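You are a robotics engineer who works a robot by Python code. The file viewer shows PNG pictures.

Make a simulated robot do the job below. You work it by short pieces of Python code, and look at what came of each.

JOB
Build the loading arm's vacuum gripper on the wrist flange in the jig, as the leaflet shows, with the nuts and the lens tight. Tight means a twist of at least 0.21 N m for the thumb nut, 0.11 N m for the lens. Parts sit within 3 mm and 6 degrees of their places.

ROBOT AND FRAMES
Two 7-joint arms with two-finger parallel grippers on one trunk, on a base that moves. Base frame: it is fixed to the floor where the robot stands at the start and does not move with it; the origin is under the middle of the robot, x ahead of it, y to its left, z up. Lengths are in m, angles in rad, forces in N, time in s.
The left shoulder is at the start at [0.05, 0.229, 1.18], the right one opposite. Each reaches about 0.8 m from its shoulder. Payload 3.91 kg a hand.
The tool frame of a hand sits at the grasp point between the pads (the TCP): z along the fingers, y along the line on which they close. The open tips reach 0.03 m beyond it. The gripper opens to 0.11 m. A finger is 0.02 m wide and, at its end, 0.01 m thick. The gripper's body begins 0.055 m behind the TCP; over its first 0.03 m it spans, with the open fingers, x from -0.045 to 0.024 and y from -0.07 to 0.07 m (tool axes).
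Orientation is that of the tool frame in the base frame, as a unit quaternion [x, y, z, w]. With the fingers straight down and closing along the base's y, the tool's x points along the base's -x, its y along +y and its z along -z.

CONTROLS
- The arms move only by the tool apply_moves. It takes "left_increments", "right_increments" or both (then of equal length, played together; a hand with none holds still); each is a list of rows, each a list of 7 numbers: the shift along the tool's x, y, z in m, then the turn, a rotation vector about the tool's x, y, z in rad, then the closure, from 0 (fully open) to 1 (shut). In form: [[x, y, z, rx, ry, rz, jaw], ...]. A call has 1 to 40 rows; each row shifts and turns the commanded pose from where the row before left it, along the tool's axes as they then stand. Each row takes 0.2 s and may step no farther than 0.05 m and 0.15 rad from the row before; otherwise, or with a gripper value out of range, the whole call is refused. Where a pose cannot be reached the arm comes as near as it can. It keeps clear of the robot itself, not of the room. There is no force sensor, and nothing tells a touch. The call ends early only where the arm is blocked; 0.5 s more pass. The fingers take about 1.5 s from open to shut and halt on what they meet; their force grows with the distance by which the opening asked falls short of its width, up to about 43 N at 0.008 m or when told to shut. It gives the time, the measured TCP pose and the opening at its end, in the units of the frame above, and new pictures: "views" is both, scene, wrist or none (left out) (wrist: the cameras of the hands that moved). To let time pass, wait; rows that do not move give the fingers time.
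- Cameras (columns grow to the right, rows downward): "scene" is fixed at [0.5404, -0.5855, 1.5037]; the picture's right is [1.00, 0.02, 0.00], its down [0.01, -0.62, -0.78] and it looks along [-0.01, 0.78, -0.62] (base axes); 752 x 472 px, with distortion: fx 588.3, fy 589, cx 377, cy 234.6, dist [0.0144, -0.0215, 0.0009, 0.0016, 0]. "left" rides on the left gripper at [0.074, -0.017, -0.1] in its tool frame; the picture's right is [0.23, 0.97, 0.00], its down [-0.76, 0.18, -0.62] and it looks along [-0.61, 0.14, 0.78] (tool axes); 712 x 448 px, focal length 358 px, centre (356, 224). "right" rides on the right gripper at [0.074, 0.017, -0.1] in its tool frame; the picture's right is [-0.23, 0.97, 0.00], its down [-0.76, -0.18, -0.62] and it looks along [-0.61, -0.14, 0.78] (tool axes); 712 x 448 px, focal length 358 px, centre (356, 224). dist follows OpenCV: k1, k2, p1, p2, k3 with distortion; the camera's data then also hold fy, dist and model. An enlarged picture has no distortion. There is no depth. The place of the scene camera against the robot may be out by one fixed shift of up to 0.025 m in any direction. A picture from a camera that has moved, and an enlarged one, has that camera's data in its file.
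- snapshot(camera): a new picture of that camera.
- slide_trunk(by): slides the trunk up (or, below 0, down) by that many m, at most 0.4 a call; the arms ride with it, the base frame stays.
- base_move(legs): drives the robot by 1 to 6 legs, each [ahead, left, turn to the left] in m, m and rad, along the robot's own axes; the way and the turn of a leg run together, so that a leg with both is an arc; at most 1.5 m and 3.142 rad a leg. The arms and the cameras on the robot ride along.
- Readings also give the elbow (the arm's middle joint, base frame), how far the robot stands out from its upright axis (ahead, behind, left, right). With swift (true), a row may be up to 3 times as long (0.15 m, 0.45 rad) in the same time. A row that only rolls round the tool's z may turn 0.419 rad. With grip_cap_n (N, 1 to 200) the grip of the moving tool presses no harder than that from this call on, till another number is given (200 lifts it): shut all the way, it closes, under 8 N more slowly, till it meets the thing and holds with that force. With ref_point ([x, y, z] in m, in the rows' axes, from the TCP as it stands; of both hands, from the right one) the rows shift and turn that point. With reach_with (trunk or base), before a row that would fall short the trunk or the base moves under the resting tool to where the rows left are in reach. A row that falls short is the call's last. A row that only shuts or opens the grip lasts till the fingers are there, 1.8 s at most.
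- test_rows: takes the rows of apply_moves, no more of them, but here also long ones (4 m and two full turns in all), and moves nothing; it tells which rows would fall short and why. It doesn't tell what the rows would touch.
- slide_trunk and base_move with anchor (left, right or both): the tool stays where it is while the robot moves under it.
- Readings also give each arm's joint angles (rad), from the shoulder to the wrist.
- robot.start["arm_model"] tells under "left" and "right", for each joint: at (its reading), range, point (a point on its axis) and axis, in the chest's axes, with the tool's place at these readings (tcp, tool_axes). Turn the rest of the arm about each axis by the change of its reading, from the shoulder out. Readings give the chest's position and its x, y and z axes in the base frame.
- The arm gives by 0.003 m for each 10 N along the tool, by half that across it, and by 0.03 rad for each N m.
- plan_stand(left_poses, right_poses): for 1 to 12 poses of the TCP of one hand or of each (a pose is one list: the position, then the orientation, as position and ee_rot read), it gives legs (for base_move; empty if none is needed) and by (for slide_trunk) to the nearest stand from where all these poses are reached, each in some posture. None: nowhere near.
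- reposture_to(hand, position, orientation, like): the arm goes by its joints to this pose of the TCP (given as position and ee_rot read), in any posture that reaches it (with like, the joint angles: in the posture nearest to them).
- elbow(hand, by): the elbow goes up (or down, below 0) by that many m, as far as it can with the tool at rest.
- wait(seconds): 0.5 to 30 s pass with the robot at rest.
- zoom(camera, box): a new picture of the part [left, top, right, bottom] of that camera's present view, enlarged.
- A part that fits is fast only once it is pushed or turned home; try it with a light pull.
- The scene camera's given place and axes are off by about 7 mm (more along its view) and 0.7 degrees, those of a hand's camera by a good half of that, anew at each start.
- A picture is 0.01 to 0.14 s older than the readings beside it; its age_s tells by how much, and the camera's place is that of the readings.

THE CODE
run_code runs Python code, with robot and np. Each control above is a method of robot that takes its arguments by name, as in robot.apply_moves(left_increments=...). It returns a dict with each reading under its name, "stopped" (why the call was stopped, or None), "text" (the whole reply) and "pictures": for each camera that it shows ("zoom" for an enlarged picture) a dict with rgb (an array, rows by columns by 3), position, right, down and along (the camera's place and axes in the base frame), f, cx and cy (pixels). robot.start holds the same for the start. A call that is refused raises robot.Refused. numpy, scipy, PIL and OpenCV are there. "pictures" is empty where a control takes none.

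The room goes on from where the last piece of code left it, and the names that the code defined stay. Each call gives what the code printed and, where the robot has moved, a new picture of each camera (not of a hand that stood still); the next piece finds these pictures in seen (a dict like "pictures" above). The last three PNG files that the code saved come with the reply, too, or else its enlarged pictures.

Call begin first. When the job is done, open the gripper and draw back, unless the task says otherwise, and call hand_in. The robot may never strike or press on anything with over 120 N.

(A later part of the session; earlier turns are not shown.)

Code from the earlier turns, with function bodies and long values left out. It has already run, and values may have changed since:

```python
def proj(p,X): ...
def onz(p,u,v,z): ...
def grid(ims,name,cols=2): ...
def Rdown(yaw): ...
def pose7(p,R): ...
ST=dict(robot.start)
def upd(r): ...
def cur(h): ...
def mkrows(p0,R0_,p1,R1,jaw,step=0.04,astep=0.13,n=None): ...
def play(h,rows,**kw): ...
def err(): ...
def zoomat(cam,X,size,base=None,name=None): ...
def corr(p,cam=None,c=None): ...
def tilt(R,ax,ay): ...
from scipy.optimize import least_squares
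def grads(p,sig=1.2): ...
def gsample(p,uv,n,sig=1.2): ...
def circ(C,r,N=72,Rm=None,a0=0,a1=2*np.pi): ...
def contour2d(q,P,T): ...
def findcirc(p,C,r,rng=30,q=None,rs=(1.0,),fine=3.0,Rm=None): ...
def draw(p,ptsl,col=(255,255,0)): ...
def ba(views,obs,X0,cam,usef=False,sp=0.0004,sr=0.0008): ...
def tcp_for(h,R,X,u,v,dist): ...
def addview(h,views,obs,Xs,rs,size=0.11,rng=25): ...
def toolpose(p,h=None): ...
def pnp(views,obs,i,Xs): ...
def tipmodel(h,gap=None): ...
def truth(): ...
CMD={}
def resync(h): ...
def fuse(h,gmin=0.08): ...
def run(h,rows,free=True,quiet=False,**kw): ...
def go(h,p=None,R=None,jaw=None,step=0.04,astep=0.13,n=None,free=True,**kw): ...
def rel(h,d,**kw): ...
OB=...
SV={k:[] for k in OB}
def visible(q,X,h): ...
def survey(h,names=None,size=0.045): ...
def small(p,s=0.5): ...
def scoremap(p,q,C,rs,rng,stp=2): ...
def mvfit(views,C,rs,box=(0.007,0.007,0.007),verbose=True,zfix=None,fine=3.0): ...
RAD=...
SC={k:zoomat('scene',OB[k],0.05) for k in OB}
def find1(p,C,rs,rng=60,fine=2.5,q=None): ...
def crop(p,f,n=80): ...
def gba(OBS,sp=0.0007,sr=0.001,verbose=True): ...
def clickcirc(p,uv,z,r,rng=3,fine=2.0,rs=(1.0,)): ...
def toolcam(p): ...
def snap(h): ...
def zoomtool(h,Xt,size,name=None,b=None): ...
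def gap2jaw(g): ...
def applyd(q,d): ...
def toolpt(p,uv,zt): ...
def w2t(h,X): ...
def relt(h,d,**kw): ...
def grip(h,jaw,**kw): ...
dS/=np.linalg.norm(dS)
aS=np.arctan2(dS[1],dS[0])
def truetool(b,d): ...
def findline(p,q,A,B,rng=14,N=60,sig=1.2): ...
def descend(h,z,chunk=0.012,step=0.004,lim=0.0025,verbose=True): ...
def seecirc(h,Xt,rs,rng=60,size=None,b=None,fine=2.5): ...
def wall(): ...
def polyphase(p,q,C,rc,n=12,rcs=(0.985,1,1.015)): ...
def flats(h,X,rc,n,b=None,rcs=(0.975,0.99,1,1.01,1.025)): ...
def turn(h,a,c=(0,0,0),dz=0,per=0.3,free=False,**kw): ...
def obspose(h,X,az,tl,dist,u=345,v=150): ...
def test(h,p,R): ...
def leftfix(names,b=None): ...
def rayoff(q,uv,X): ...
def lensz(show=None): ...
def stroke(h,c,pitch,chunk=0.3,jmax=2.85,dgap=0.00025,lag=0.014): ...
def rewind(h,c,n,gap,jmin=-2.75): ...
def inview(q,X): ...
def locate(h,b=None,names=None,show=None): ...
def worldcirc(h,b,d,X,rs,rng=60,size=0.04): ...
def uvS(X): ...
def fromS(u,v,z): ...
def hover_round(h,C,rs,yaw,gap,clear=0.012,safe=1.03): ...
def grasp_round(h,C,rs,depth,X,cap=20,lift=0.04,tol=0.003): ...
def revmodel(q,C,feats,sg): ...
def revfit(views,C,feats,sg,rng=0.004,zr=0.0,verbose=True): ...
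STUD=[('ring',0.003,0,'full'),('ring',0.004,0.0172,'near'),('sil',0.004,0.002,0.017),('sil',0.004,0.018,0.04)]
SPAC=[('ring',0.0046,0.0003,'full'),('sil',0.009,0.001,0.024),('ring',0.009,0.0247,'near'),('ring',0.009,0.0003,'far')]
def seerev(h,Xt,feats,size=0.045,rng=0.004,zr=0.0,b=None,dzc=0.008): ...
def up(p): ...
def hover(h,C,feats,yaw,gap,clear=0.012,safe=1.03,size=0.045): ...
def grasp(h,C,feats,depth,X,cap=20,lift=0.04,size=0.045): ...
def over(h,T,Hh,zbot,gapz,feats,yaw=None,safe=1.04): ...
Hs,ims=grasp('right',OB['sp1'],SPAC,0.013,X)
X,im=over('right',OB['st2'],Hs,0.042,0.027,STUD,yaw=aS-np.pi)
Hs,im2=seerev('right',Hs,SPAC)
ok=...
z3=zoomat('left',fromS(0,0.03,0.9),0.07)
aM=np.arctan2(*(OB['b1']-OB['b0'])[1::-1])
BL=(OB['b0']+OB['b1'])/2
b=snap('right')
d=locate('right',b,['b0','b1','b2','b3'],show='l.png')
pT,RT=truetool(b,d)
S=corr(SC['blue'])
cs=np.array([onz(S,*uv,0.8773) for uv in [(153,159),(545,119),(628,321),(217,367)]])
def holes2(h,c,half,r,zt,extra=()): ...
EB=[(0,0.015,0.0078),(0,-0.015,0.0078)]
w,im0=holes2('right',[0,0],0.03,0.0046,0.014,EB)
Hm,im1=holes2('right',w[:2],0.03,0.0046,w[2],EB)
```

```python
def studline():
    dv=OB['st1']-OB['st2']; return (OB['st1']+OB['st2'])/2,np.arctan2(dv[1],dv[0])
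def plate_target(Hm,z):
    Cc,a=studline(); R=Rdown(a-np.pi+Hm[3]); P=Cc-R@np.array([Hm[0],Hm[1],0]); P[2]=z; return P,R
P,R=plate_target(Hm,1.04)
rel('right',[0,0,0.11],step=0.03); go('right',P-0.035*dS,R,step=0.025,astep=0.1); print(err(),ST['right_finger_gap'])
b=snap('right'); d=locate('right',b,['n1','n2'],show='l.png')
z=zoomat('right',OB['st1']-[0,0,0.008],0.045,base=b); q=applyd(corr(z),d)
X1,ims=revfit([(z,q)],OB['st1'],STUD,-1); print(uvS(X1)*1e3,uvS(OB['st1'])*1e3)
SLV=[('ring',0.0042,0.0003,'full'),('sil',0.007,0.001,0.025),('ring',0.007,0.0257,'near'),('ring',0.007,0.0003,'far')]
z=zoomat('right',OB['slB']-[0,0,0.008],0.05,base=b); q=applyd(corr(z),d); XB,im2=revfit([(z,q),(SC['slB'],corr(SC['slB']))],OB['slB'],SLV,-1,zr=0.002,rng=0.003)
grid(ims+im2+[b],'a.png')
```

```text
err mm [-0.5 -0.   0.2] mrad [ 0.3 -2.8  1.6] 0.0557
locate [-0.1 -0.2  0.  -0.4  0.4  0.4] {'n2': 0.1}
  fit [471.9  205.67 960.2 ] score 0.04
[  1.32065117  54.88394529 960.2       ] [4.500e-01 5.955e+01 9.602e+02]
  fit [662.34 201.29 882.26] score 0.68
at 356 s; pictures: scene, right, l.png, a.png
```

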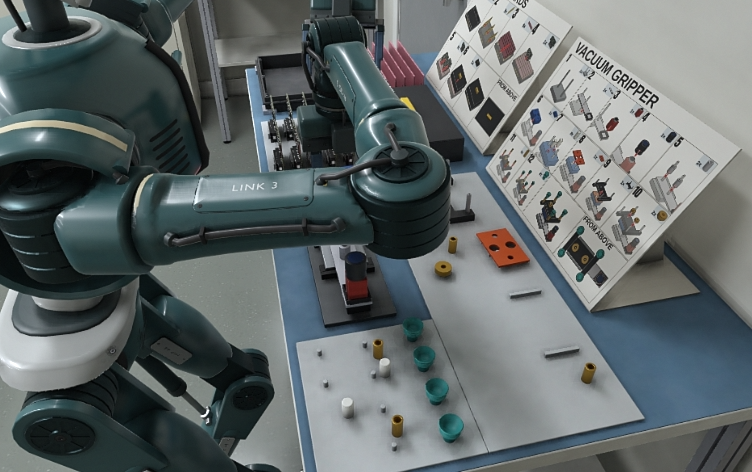

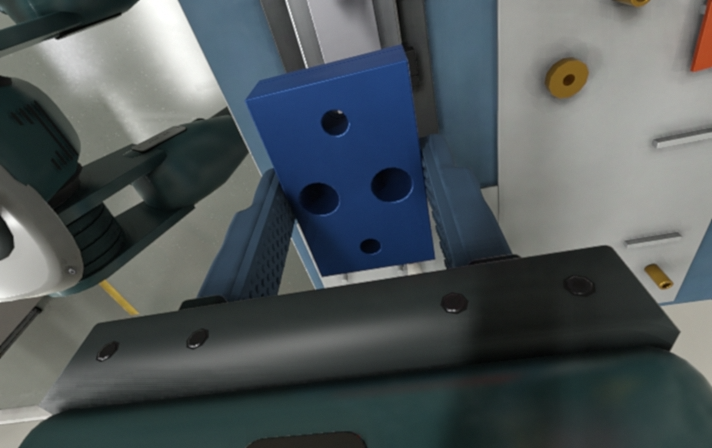

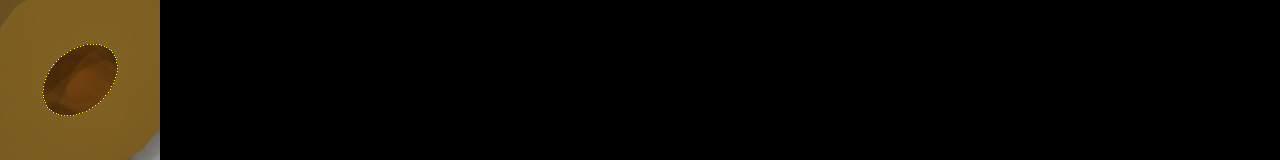

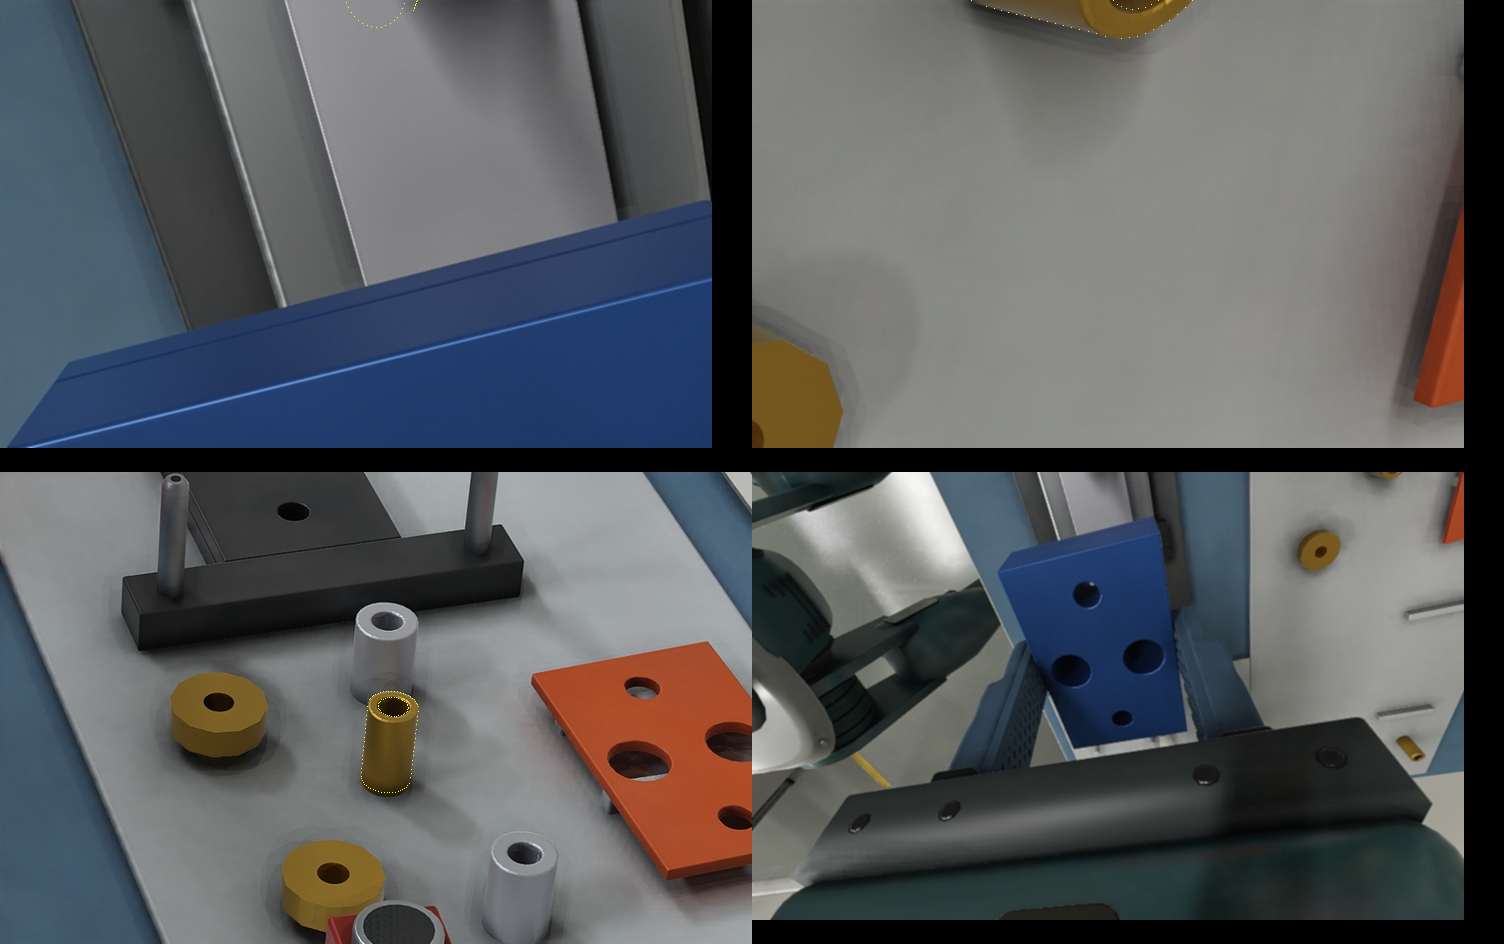

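```python
OB['slB']=XB; RAD['slB']=[0.0042,0.007]
go('right',P-0.014*dS+[0,0,0.005]); print(err())
b=snap('right'); d=locate('right',b,['n1','n2','slB'],show='l.png')
z=zoomat('right',OB['st1']-[0,0,0.008],0.045,base=b); q=applyd(corr(z),d)
X1,ims=revfit([(z,q)],OB['st1'],STUD,-1); print(uvS(X1)*1e3,uvS(OB['st1'])*1e3)
go('right',P); go('right',[P[0],P[1],1.002],step=0.012); print(err())
def plate_check(h,Hm,names,half=0.03):
    b=snap(h); d=locate(h,b,names); pT,RT=truetool(b,d)
    e=[]
    for s,k in((1,'st1'),(-1,'st2')):
        hole=np.array([Hm[0]+s*half*np.cos(Hm[3]),Hm[1]+s*half*np.sin(Hm[3])]); t=RT.T@(OB[k]-pT); e.append(t[:2]-hole)
    print('stud-hole (tool) mm',(np.array(e)*1e3).round(2).tolist(),'stud z in tool',round(t[2]*1e3,1),'tilt',(RT[:2,2]*1e3).round(1))
    return np.mean(e,0),(e[0][1]-e[1][1])/0.06
Hm2,im1=holes2('right',Hm[:2],0.03,0.0046,Hm[2],EB)
e,a=plate_check('right',Hm2,['n1','n2','slB'])
zl=zoomat('left',OB['st1'],0.06)
grid(ims+[up(zl)],'a.png')
```

```text
err mm [-0.7 -0.4 -1.3] mrad [-0.9 -4.2 -1.3]
locate [-0.2 -0.3 -0.4 -1.3  0.4  0.3] {'n2': 0.5, 'slB': 0.4}
  fit [469.69 210.26 960.2 ] score 0.71
[3.28887908e-01 5.98808049e+01 9.60200000e+02] [4.500e-01 5.955e+01 9.602e+02]
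err mm [ 0.4 -0.2  0.1] mrad [-1.2 -1.1 -2.5]
  plate [-1.2   0.17 14.76  3.07] res [-0.6 -1.4 -0.5 -0.9  0.1  2.5  1.4  0.6]
locate [-0.4 -0.  -0.8 -0.9 -0.9  0.4] {'n1': 0.9, 'n2': 0.7, 'slB': 1.9}
stud-hole (tool) mm [[0.58, 0.58], [0.76, 0.54]] stud z in tool 42.0 tilt [ 0.6 -0.9]
at 359 s; pictures: scene, right, l.png, a.png
```

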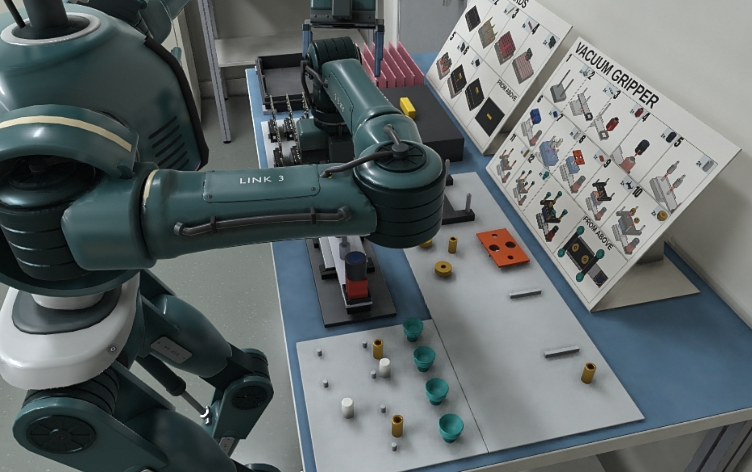

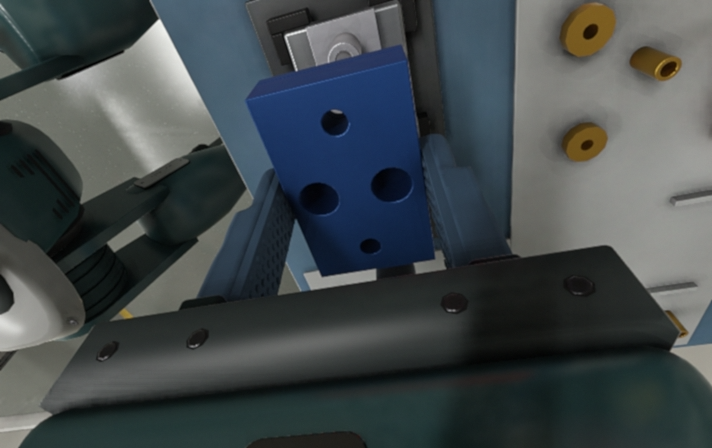

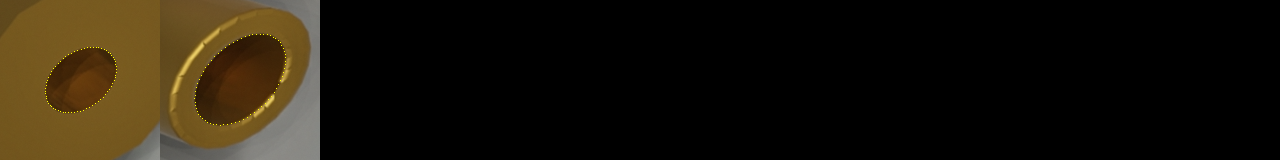

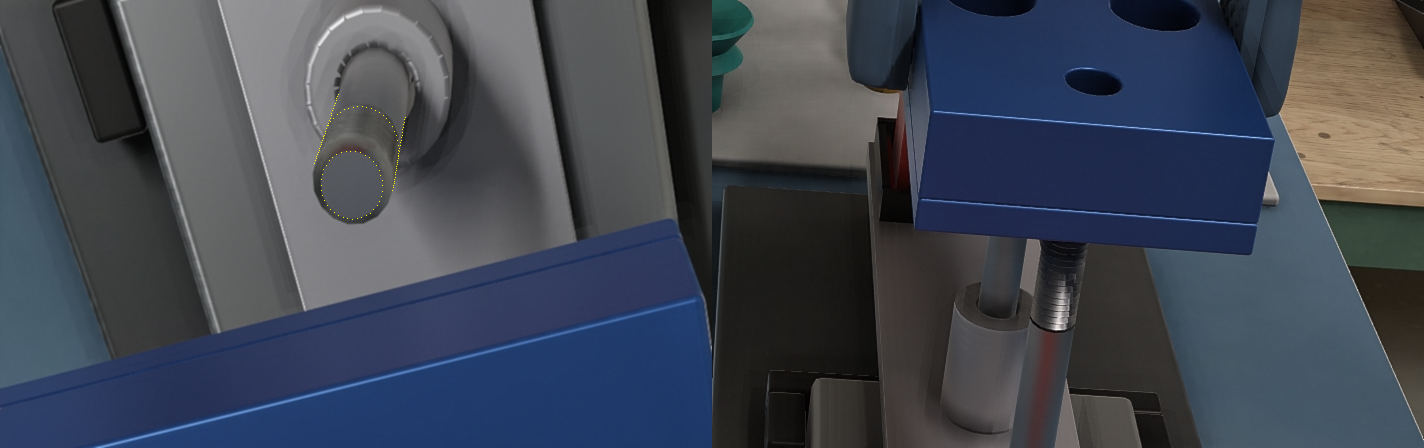

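```python
relt('right',[0.0002,0.00045,0])
ok=descend('right',0.988,chunk=0.0047,step=0.0025)
if ok: ok=descend('right',0.946,chunk=0.014,step=0.005) and descend('right',0.9395,chunk=0.0033,step=0.002)
z2=zoomat('left',fromS(0,0.05,0.915),0.07)
assert CMD['right'][0][2]<0.944
grip('right',gap2jaw(0.07)); rel('right',[0,0,0.03],step=0.015); rel('right',[0,0,0.07])
z3=zoomat('left',fromS(0,0.05,0.915),0.07)
b=snap('right'); d=locate('right',b,['n1','n2','slB'])
for k,X0,r in (('h+',fromS(0.015,0.03,0.927),0.0078),('h-',fromS(-0.015,0.03,0.927),0.0078)):
    P_,Pr,z,q,f=worldcirc('right',b,d,X0,[r],rng=40); print(k,(uvS(P_)*1e3).round(2),(uvS(Pr)*1e3).round(2),f['r']); OB[k]=P_; RAD[k]=[r]
grid([up(z2),up(z3),b,draw(z,[f['pts']])],'a.png')
```

```text
[(0.9973, -0.4, -0.4, 0.7), (0.9926, -1.9, -0.7, -0.3), (0.988, 0.3, 0.6, 1.7)]
[(0.974, -0.3, 0.7, 0.1), (0.96, -0.6, 0.5, -0.9), (0.946, -0.2, 0.1, 0.1)]
[(0.9427, -0.1, 0.2, -0.5), (0.9395, 0.1, -0.3, 1.1)]
locate [-0.1  0.5  0.5  1.5 -0.2  0.6] {'n1': 1.2, 'n2': 0.9, 'slB': 0.9}
h+ [ 14.86  29.37 927.  ] [ 15.01  31.55 933.05] 0.008021464988764696
h- [-15.2   29.45 927.  ] [-13.69  32.78 936.25] 0.008143893910248164
at 368 s; pictures: scene, right, a.png
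```

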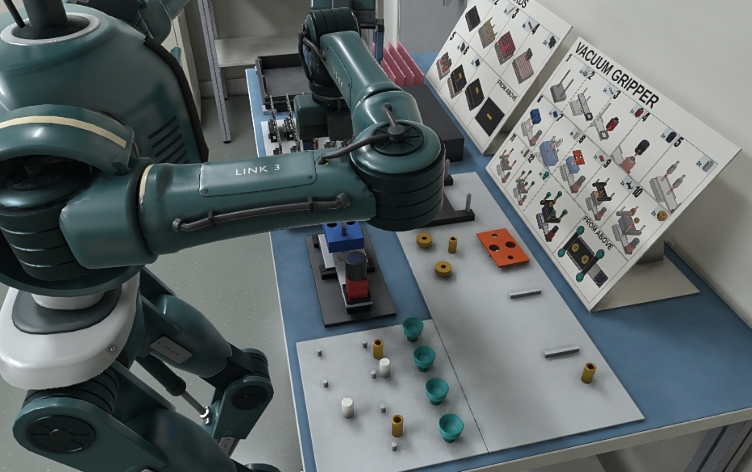

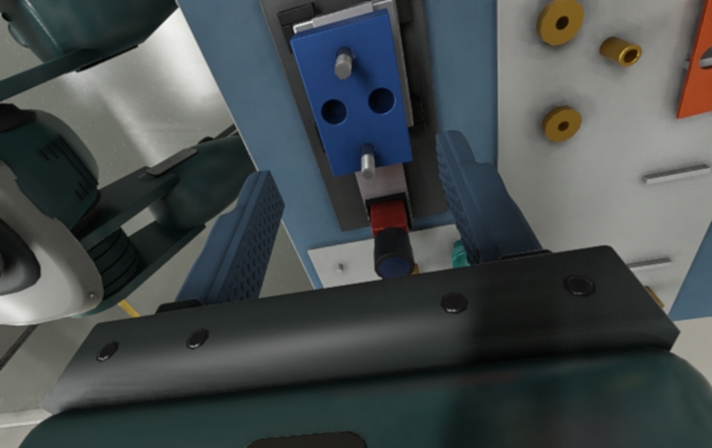

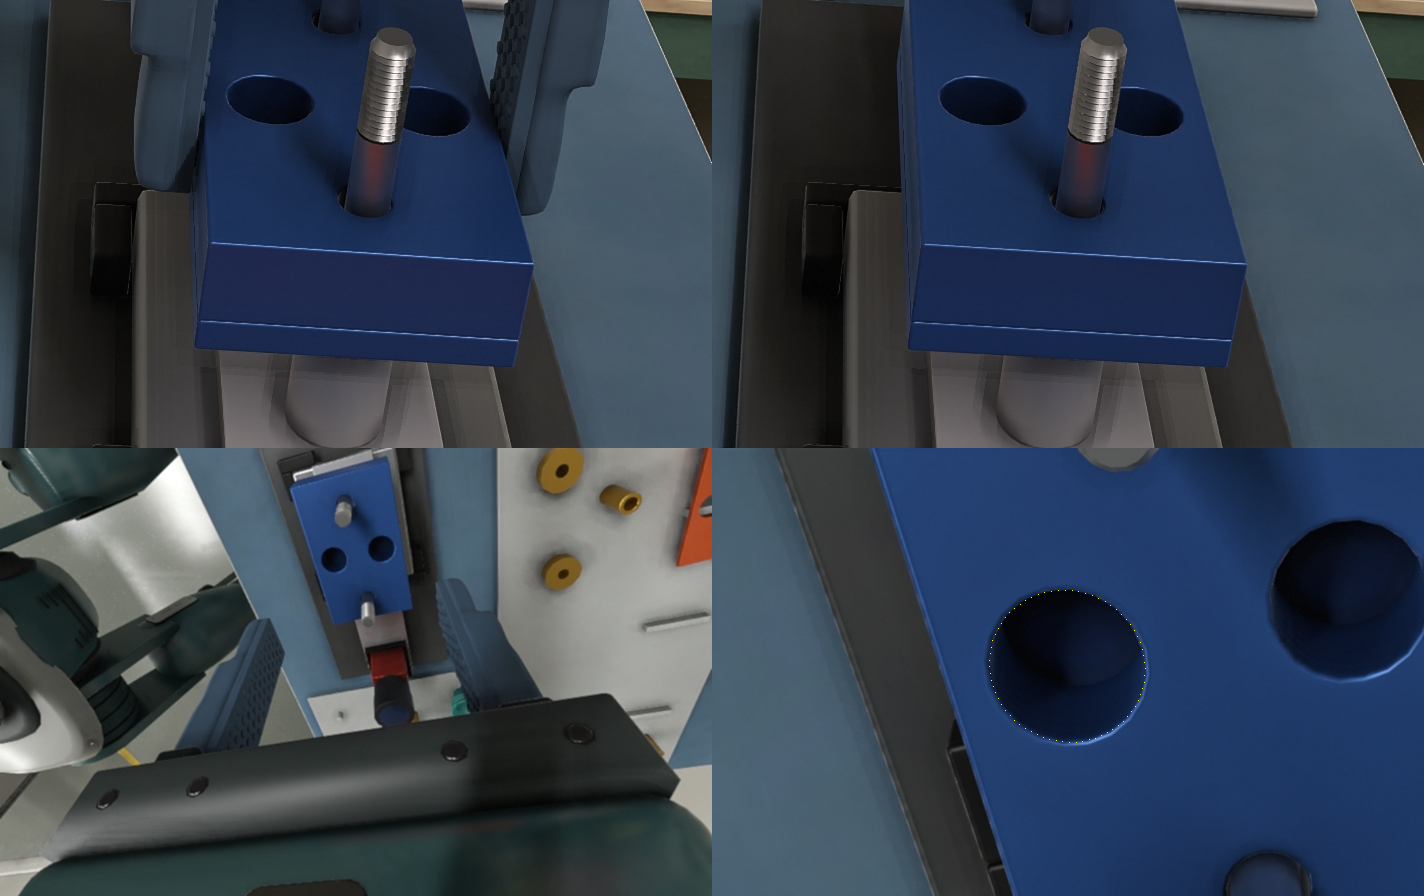

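```python
FIL=[('sil',0.0074,0.002,0.024),('ring',0.0074,0.0248,'near'),('ring',0.0074,0.0015,'far'),('ring',0.006,0,'full')]
for k in('f1','f2'):
    X,ims=revfit([(z,corr(z)) for z in SV[k][:2]+[SC[k]]],OB[k],FIL,-1,rng=0.003,zr=0.002); OB[k]=X
    X,ims=revfit([(SC[k],corr(SC[k]))],OB[k]*[1,1,0]+[0,0,0.881],FIL,-1,rng=0.003); OB[k]=X
X,im0=hover('right',OB['f1'],FIL,aS-np.pi,0.028)
grid([im0,ims[0]],'a.png')
```

```text
fit [551.27 -62.66 882.18] score 0.67
  fit [551.29 -61.71 881.  ] score 0.94
  fit [ 505.52 -127.96  882.95] score 0.53
  fit [ 505.43 -126.14  881.  ] score 0.65
err mm [ 0.5 -1.9 -0.7] mrad [2.  2.9 2.4] [1.347, 1.028, -1.541, 2.183, -1.754, 1.504, -0.419]
  fit [ 0.2   0.   41.94] score 0.64
at 371 s; pictures: scene, right, a.png
```

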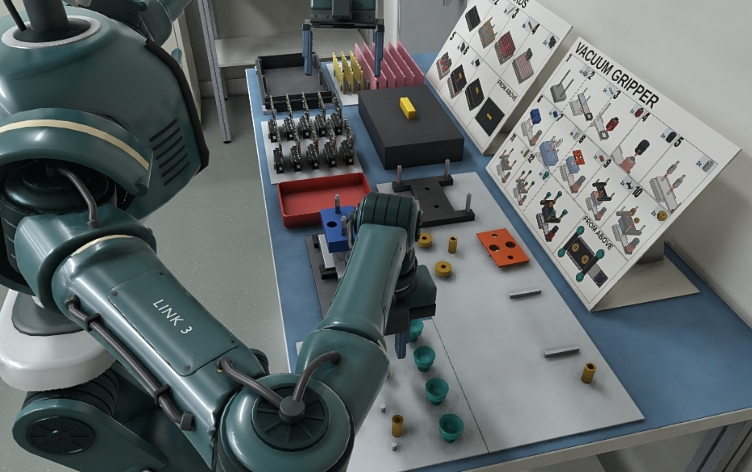

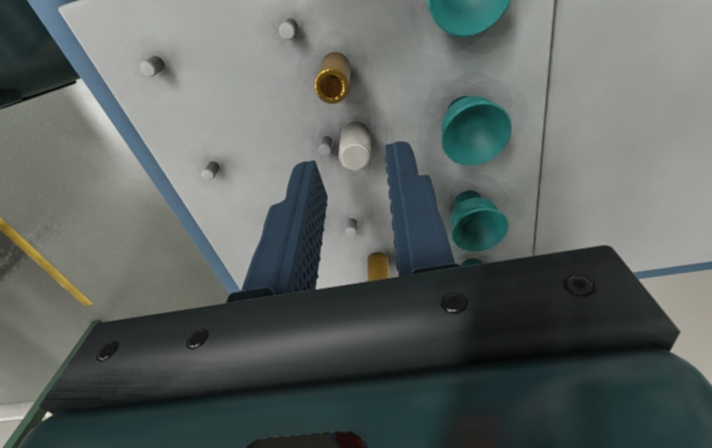

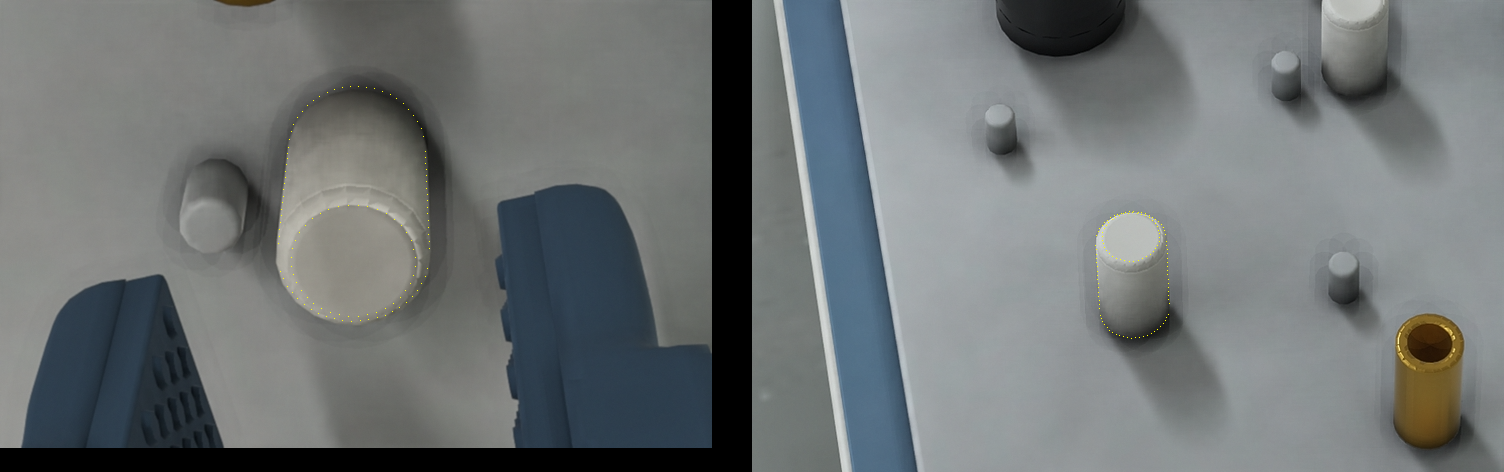

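```python
FIL=[('sil',0.0075,0.002,0.024),('ring',0.0075,0.025,'near'),('ring',0.0075,0.0013,'far'),('ring',0.0062,0,'full')]
BORE=[('ring',0.008,0,'full')]
Hf,ims=grasp('right',OB['f1'],FIL,0.008,X)
def over(h,T,Hh,zbot,gapz,feats,yaw=None,safe=1.04,dzc=0.008):
    p,R=CMD[h]; R=R if yaw is None else Rdown(yaw); zt=T[2]+zbot+gapz; s=max(safe,zt)
    if p[2]<s-0.003: go(h,[p[0],p[1],s],step=0.03)
    P=T-R@np.array([Hh[0],Hh[1],0]); go(h,[P[0],P[1],s],R,step=0.03)
    if s>zt+1e-4: go(h,[P[0],P[1],zt],step=0.015)
    print(err(),'gap',ST[h+'_finger_gap'])
    return seerev(h,w2t(h,T),feats,dzc=dzc)
X,im=over('right',OB['h-'],Hf,0.048,0.030,BORE,yaw=aS-np.pi,dzc=-0.01); Hf,im2=seerev('right',Hf,FIL)
b=snap('right'); d=locate('right',b,['n1','n2','slB','st1']); pT,RT=truetool(b,d); print(RT.T@(OB['h-']-pT)*1e3)
grid([ims[1],im,im2,up(zoomat('left',OB['h-']+[0,0,0.025],0.07))],'a.png')
```

```text
fit [-1.05  0.33 22.  ] score 0.61
gap 0.0139 err mm [ 0.1 -0.5 -0.3] mrad [1.7 2.4 2. ]
  fit [-0.3   0.11 22.  ] score 0.65
gap 0.0138
err mm [ 0.  -0.1 -0.4] mrad [-0.3  2.6  2.4] gap 0.0138
  fit [-0.87  1.04 77.97] score 0.96
  fit [-0.34  0.07 22.  ] score 0.78
locate [ 0.7  1.1  0.1  0.2 -1.   2.3] {'n1': 1.5, 'n2': 0.7, 'slB': 2.3, 'st1': 0.5}
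[-0.69527319  0.30243623 77.75269607]
at 380 s; pictures: scene, right, a.png
```

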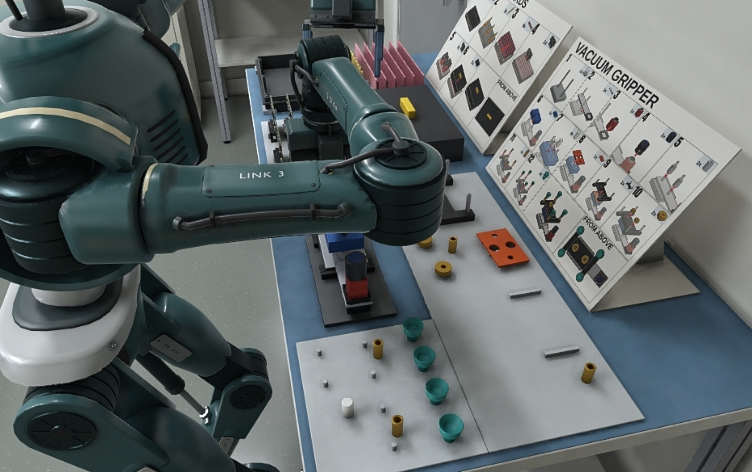

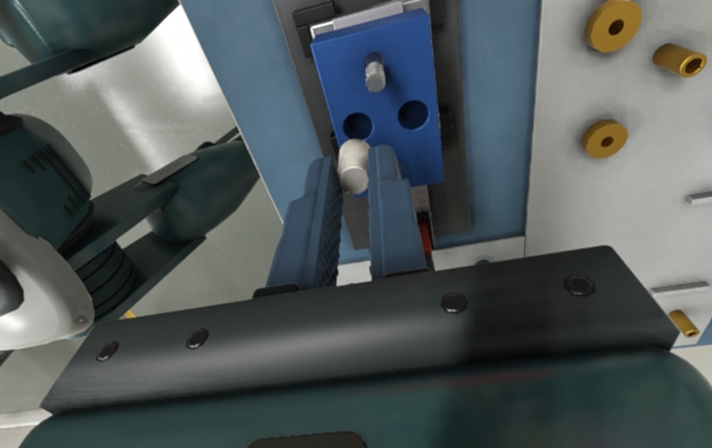

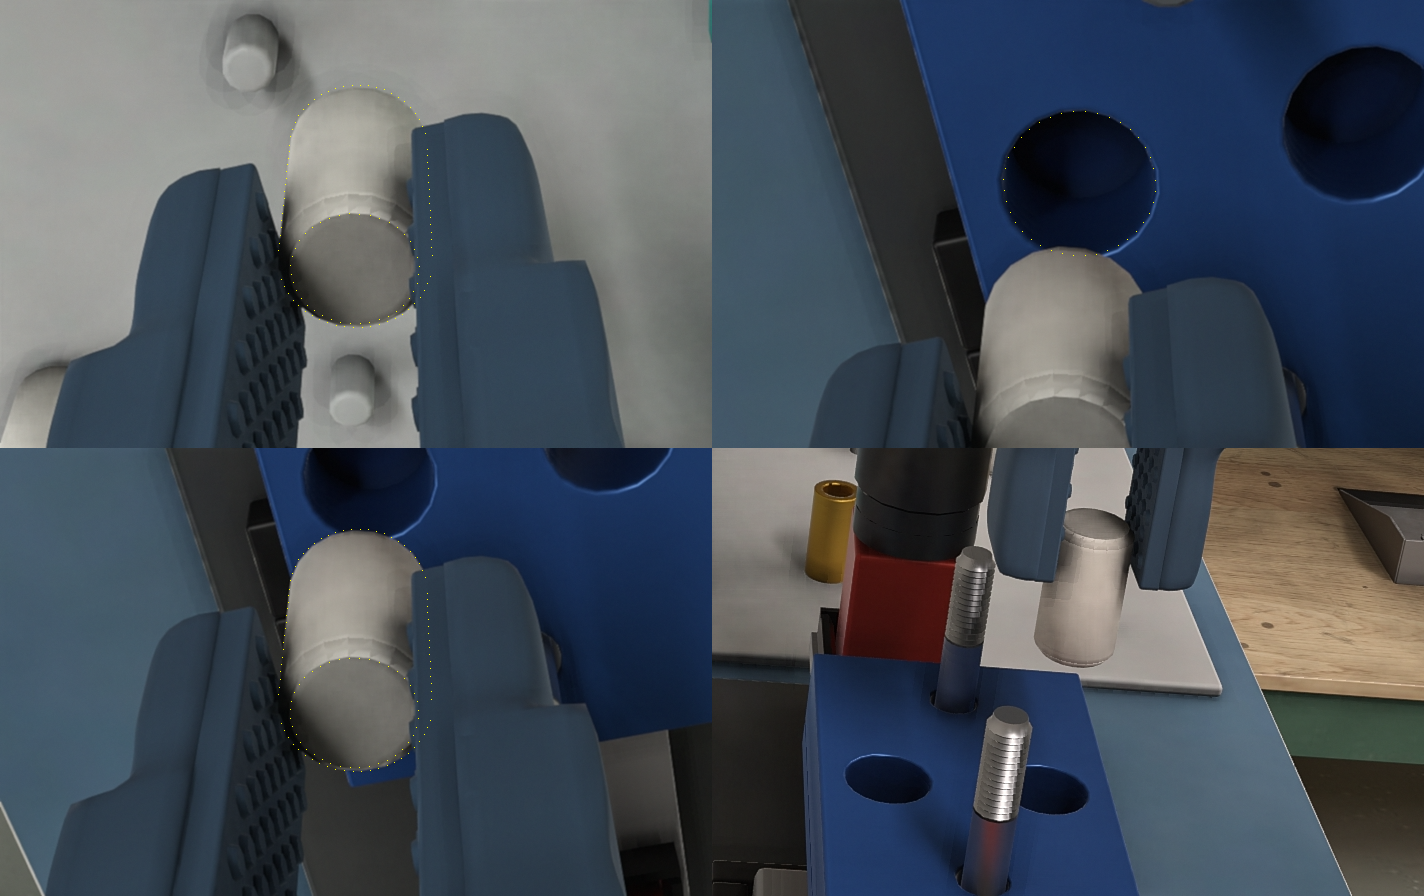

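```python
relt('right',[-0.00045,0.0009,0])
ok=descend('right',0.979,chunk=0.03,step=0.008) and descend('right',0.9565,chunk=0.0038,step=0.002,lim=0.0028)
Hf2,im2=seerev('right',Hf,FIL)
grid([im2,up(zoomat('left',OB['h-']+[0,0,0.01],0.06))],'a.png')
```

```text
[(0.979, -0.0, -1.1, -2.7)]
[(0.9752, 1.6, 1.0, -2.5), (0.9714, -0.0, 0.4, -1.7), (0.9676, -0.1, -0.4, -2.0), (0.9638, 0.1, 1.3, -1.5), (0.96, -1.0, 1.3, 0.3), (0.9565, 0.5, -0.5, 1.4)]
  fit [-0.31  0.1  22.  ] score 0.52
at 386 s; pictures: scene, right, a.png
```

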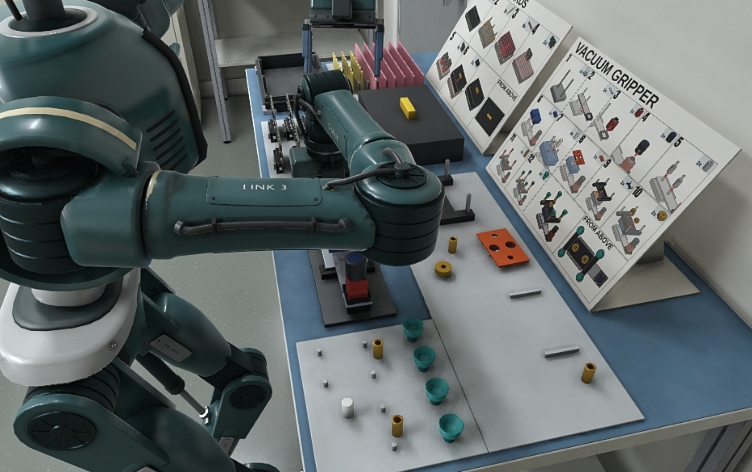

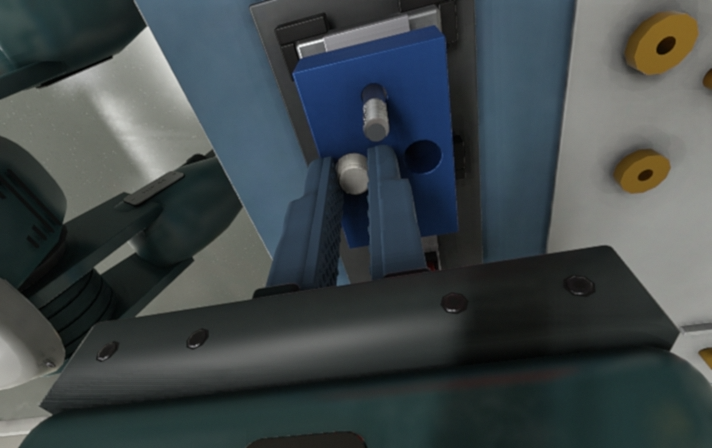

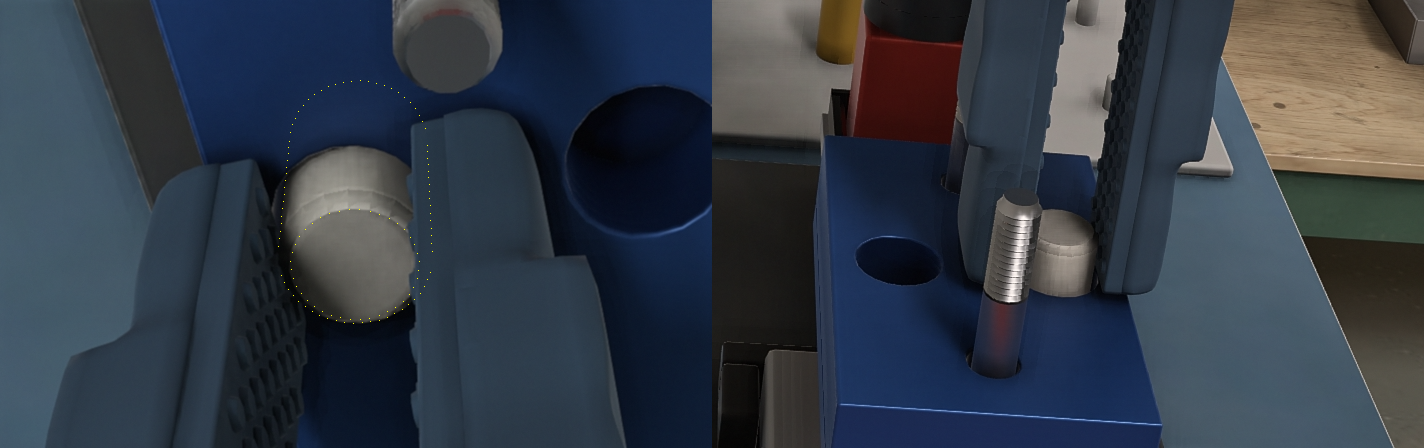

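```python
rel('right',[0,0,0.001],free=False)
grip('right',gap2jaw(0.0205)); print(ST['right_finger_gap']); rel('right',[0,0,0.03],step=0.012); rel('right',[0,0,0.05])
bl=snap('left'); dl=locate('left',bl,['n1','n2','slB','st1','st2','lens','h+'],show='l.png')
def lefttop(C,feats,zr=0.004):
    z=zoomat('left',C,0.04,base=bl); q=applyd(corr(z),dl); X,ims=revfit([(z,q)],C,feats,-1,rng=0.0003,zr=zr); return X,up(ims[0])
FT=[('sil',0.0075,0.002,0.007),('ring',0.0075,0.0013,'far'),('ring',0.0062,0,'full')]
Xf,im=lefttop(OB['h-']+[0,0,0.009],FT)
grid([im],'a.png',1)
```

```text
0.0209
locate [-0.5  0.6  0.1 -0.   0.  -1.4] {'n1': 0.5, 'n2': 0.2, 'slB': 1.3, 'st1': 46.4, 'st2': 0.2, 'lens': 1.6, 'h+': 2.5}
  fit [462.88 177.06 936.78] score 0.95
at 389 s; pictures: scene, right, l.png, a.png
```

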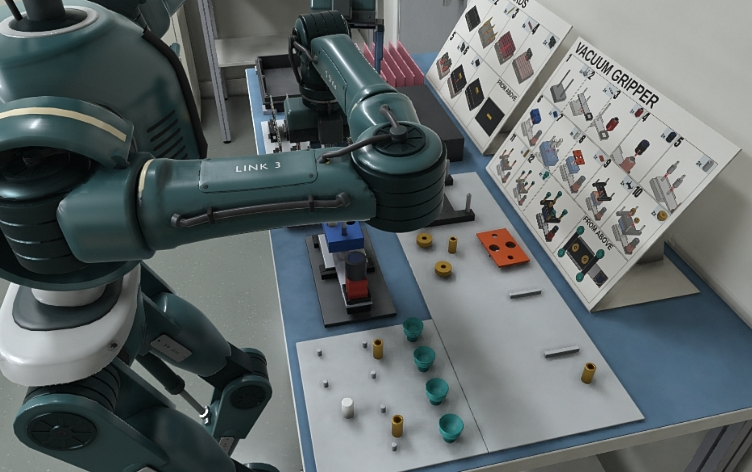

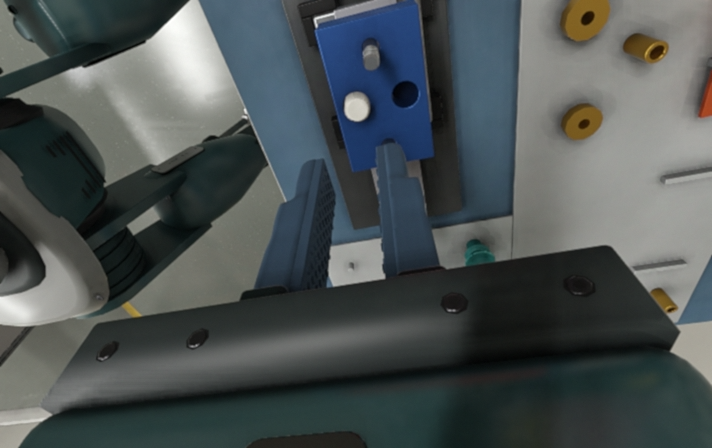

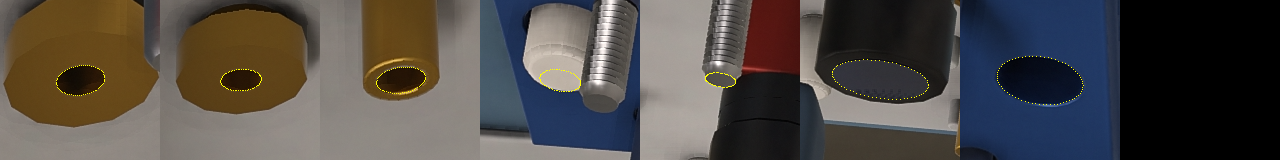

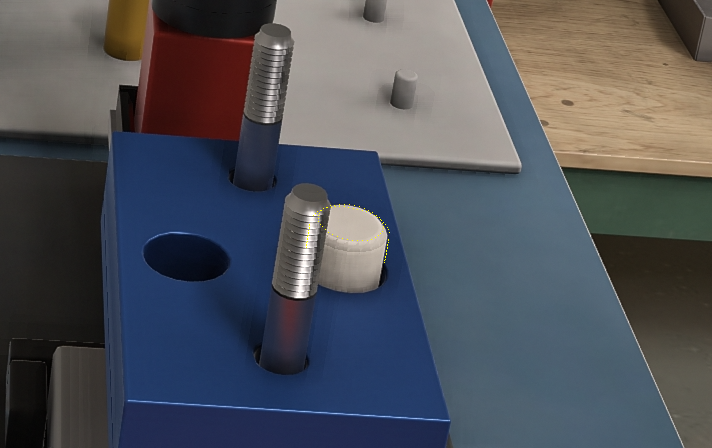

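```python
X,im0=hover('right',OB['f2'],FIL,aS-np.pi,0.028)
Hf,ims=grasp('right',OB['f2'],FIL,0.008,X)
X,im=over('right',OB['h+'],Hf,0.048,0.030,BORE,yaw=aS-np.pi,dzc=-0.01); Hf,im2=seerev('right',Hf,FIL)
grid([im0,ims[1],im,im2],'a.png')
```

```text
err mm [-1.   1.3 -1.3] mrad [0.6 4.  0.9] [1.311, 1.3, -1.588, 2.386, -1.812, 1.438, -0.475]
  fit [-2.33  0.19 41.9 ] score 0.65
  fit [ 3.03 -0.08 22.  ] score 0.58
Traceback (most recent call last):
  File "code76", line 2, in <module>
    Hf,ims=grasp('right',OB['f2'],FIL,0.008,X)
           ~~~~~^^^^^^^^^^^^^^^^^^^^^^^^^^^^^^
  File "code66", line 11, in grasp
    assert np.hypot(*X[:2])<0.003,'part not between the fingers'
           ^^^^^^^^^^^^^^^^^^^^^^
AssertionError: part not between the fingers
at 393 s; pictures: scene, right, 1084_zoom.png, 1088_zoom.png
```

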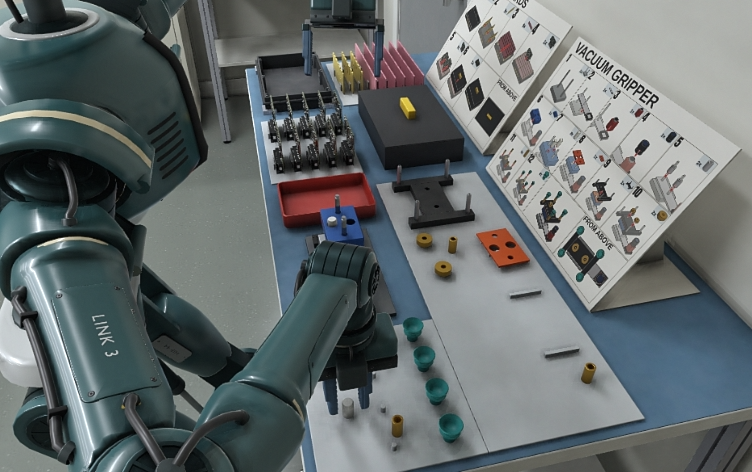

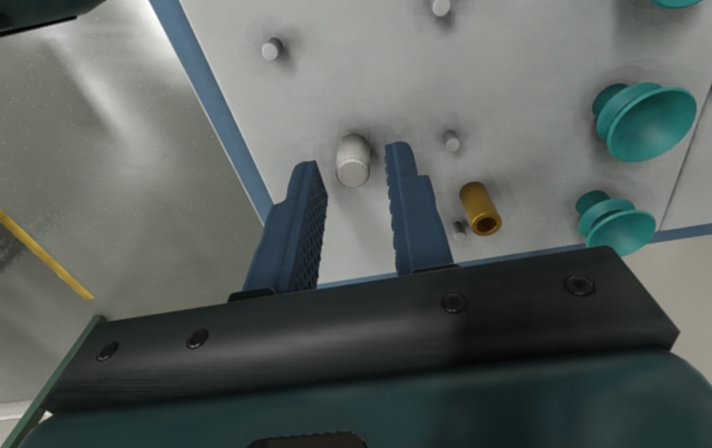

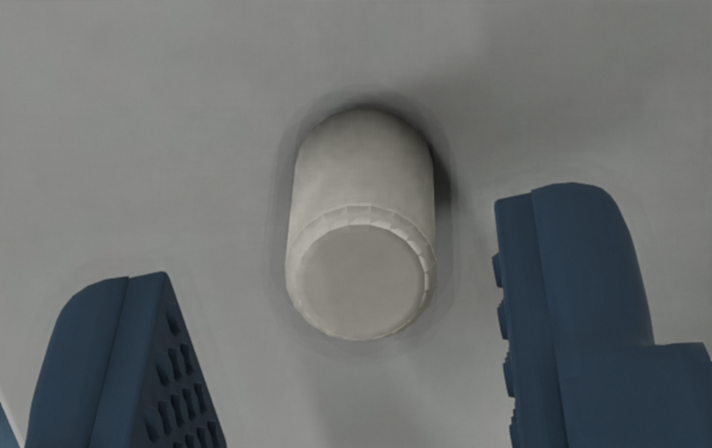

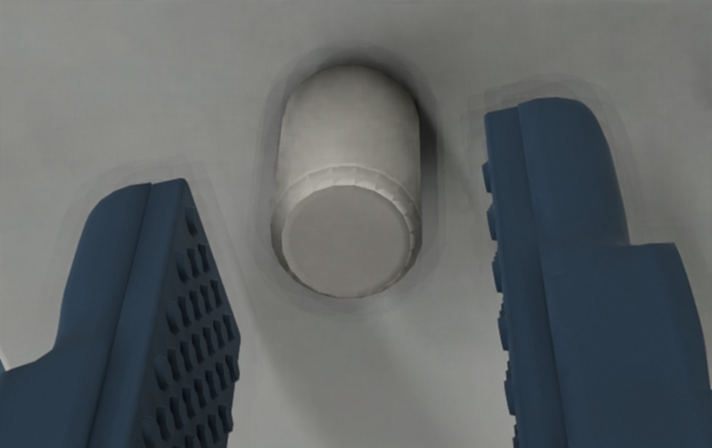

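```python
print(err())
FIL=FIL+[('ring',0.0075,0.0016,'near')]
X,im0=seerev('right',[0.002,0,0.022],FIL)
relt('right',[X[0]*0.8,X[1],0]); X,im1=seerev('right',[0,0,0.022],FIL); print(err())
assert np.hypot(*X[:2])<0.002
grip('right',1.0,grip_cap_n=20); print('gap',ST['right_finger_gap'],err()); rel('right',[0,0,0.04],n=3)
Hf,im=seerev('right',[0,0,0.022],FIL)
X,im=over('right',OB['h+'],Hf,0.048,0.030,BORE,yaw=aS-np.pi,dzc=-0.01); Hf,im2=seerev('right',Hf,FIL)
grid([im0,im1,im,im2],'a.png')
```

```text
err mm [-0.3  0.1 -0.9] mrad [0.4 3.5 0.8]
  fit [ 3.05 -0.09 22.  ] score 0.58
  fit [-1.17  0.22 22.  ] score 0.6
err mm [-0.3 -0.1  0.3] mrad [1.9 2.3 0.8]
gap 0.0136 err mm [-0.3 -0.1  0.4] mrad [1.8 2.1 0.7]
  fit [-1.09  0.37 22.  ] score 0.56
err mm [-0.2  0.8 -1. ] mrad [2.3 2.9 0.9] gap 0.0136
  fit [-2.55  0.92 77.92] score 0.88
  fit [-1.21  0.33 22.  ] score 0.67
at 401 s; pictures: scene, right, a.png
```

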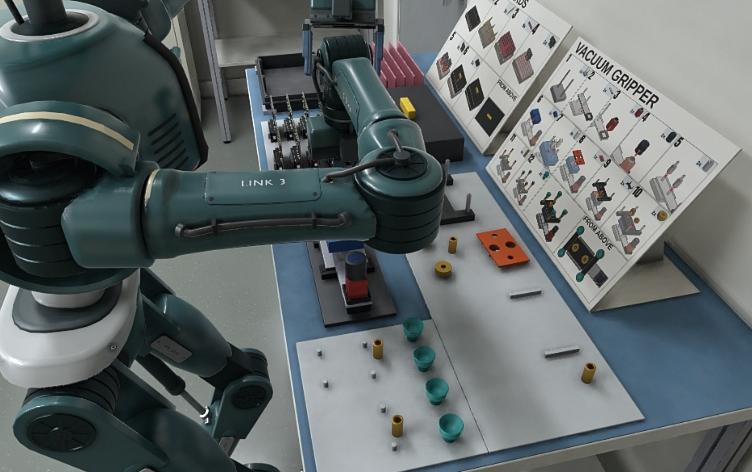

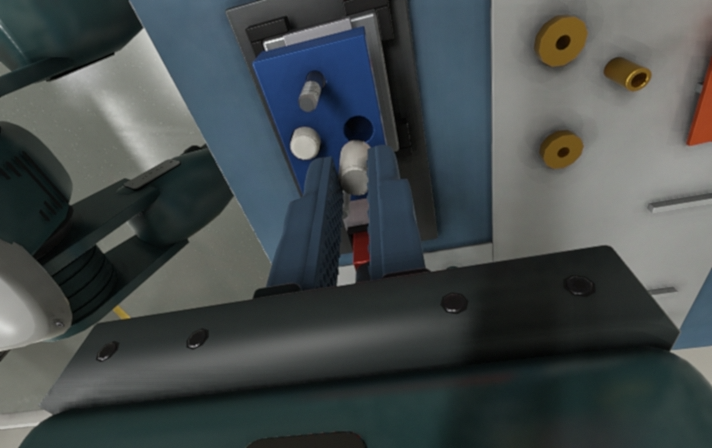

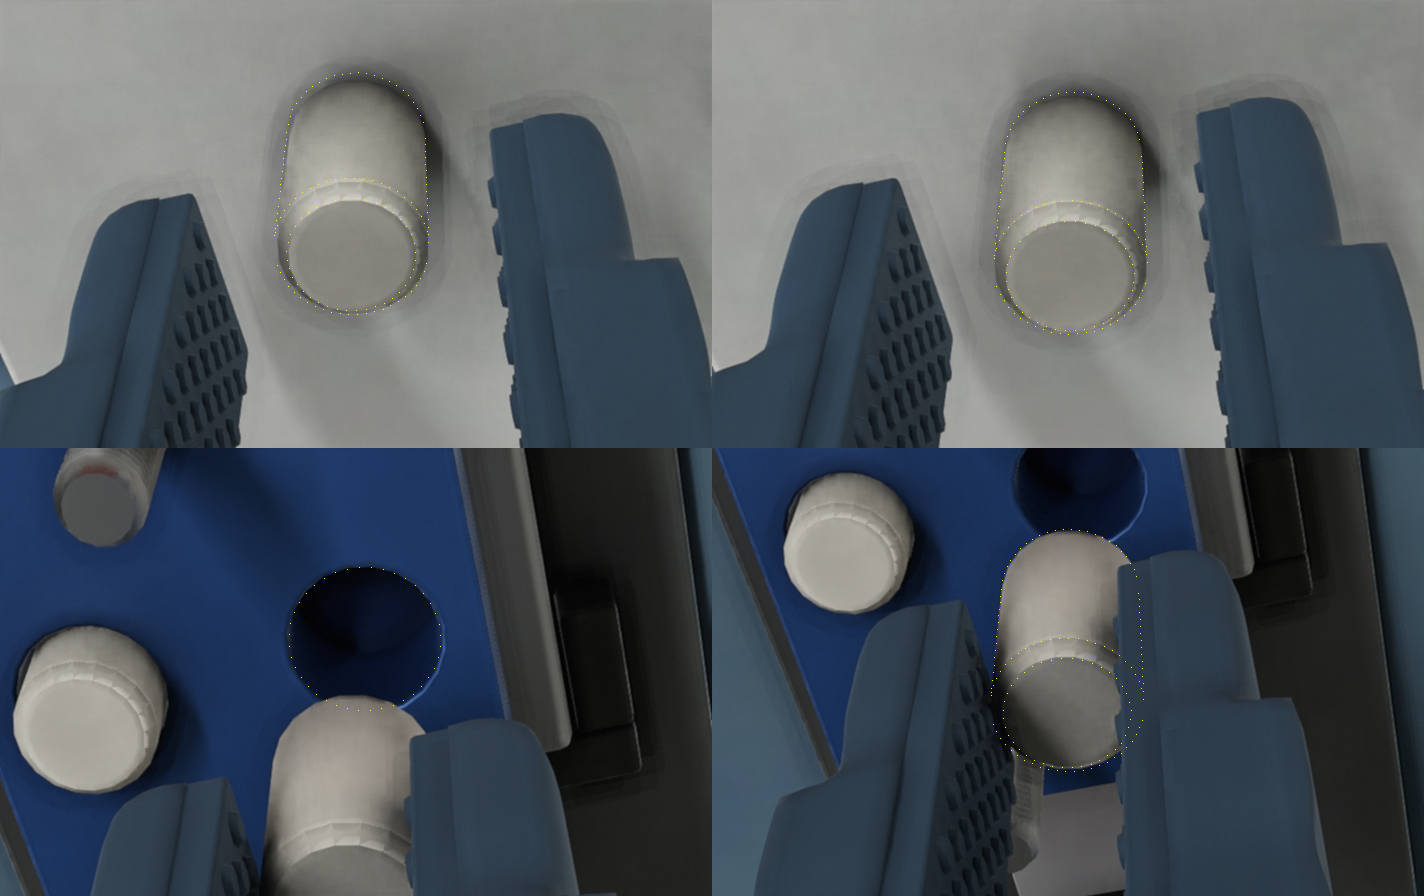

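```python
def settle(t=0.6): upd(robot.wait(seconds=t))
def align(h,T,Hh,feats,dzc=0.008,tol=0.00045,it=3,zoff=0.0):
    for i in range(it):
        settle(); Xt=w2t(h,T); Xt[2]+=zoff; X,im=seerev(h,Xt,feats,dzc=dzc); e=X[:2]-Hh[:2]; print('   offset',(e*1e3).round(2),err())
        if np.linalg.norm(e)<tol or i==it-1: break
        relt(h,[e[0]*0.85,e[1]*0.85,0])
    return e,im
e,im=align('right',OB['h+'],Hf,BORE,dzc=-0.01,zoff=-0.0005)
assert np.linalg.norm(e)<0.001
ok=descend('right',0.979,chunk=0.03,step=0.008) and descend('right',0.9565,chunk=0.0038,step=0.002,lim=0.0028)
grid([im,up(zoomat('left',OB['h+']+[0,0,0.01],0.06))],'a.png')
```

```text
fit [-2.4   0.96 77.42] score 0.87
   offset [-1.19  0.63] err mm [-0.2  0.8 -1. ] mrad [2.3 2.9 0.9]
  fit [-0.99 -0.29 77.26] score 0.95
   offset [ 0.22 -0.62] err mm [-0.2  1.  -2. ] mrad [2.1 2.7 0.8]
  fit [-1.27  0.74 77.18] score 0.99
   offset [-0.06  0.41] err mm [-0.6  0.2 -1. ] mrad [1.9 2.5 0.8]
[(0.979, 1.3, 0.6, 0.0)]
[(0.9752, 1.4, 0.0, 0.3), (0.9714, 0.7, -0.4, 0.9), (0.9676, 1.3, -1.0, -1.5), (0.9638, -0.2, 0.1, -0.4), (0.96, -0.2, -1.3, -1.5), (0.9565, 0.3, -1.2, 1.7)]
at 409 s; pictures: scene, right, a.png
```

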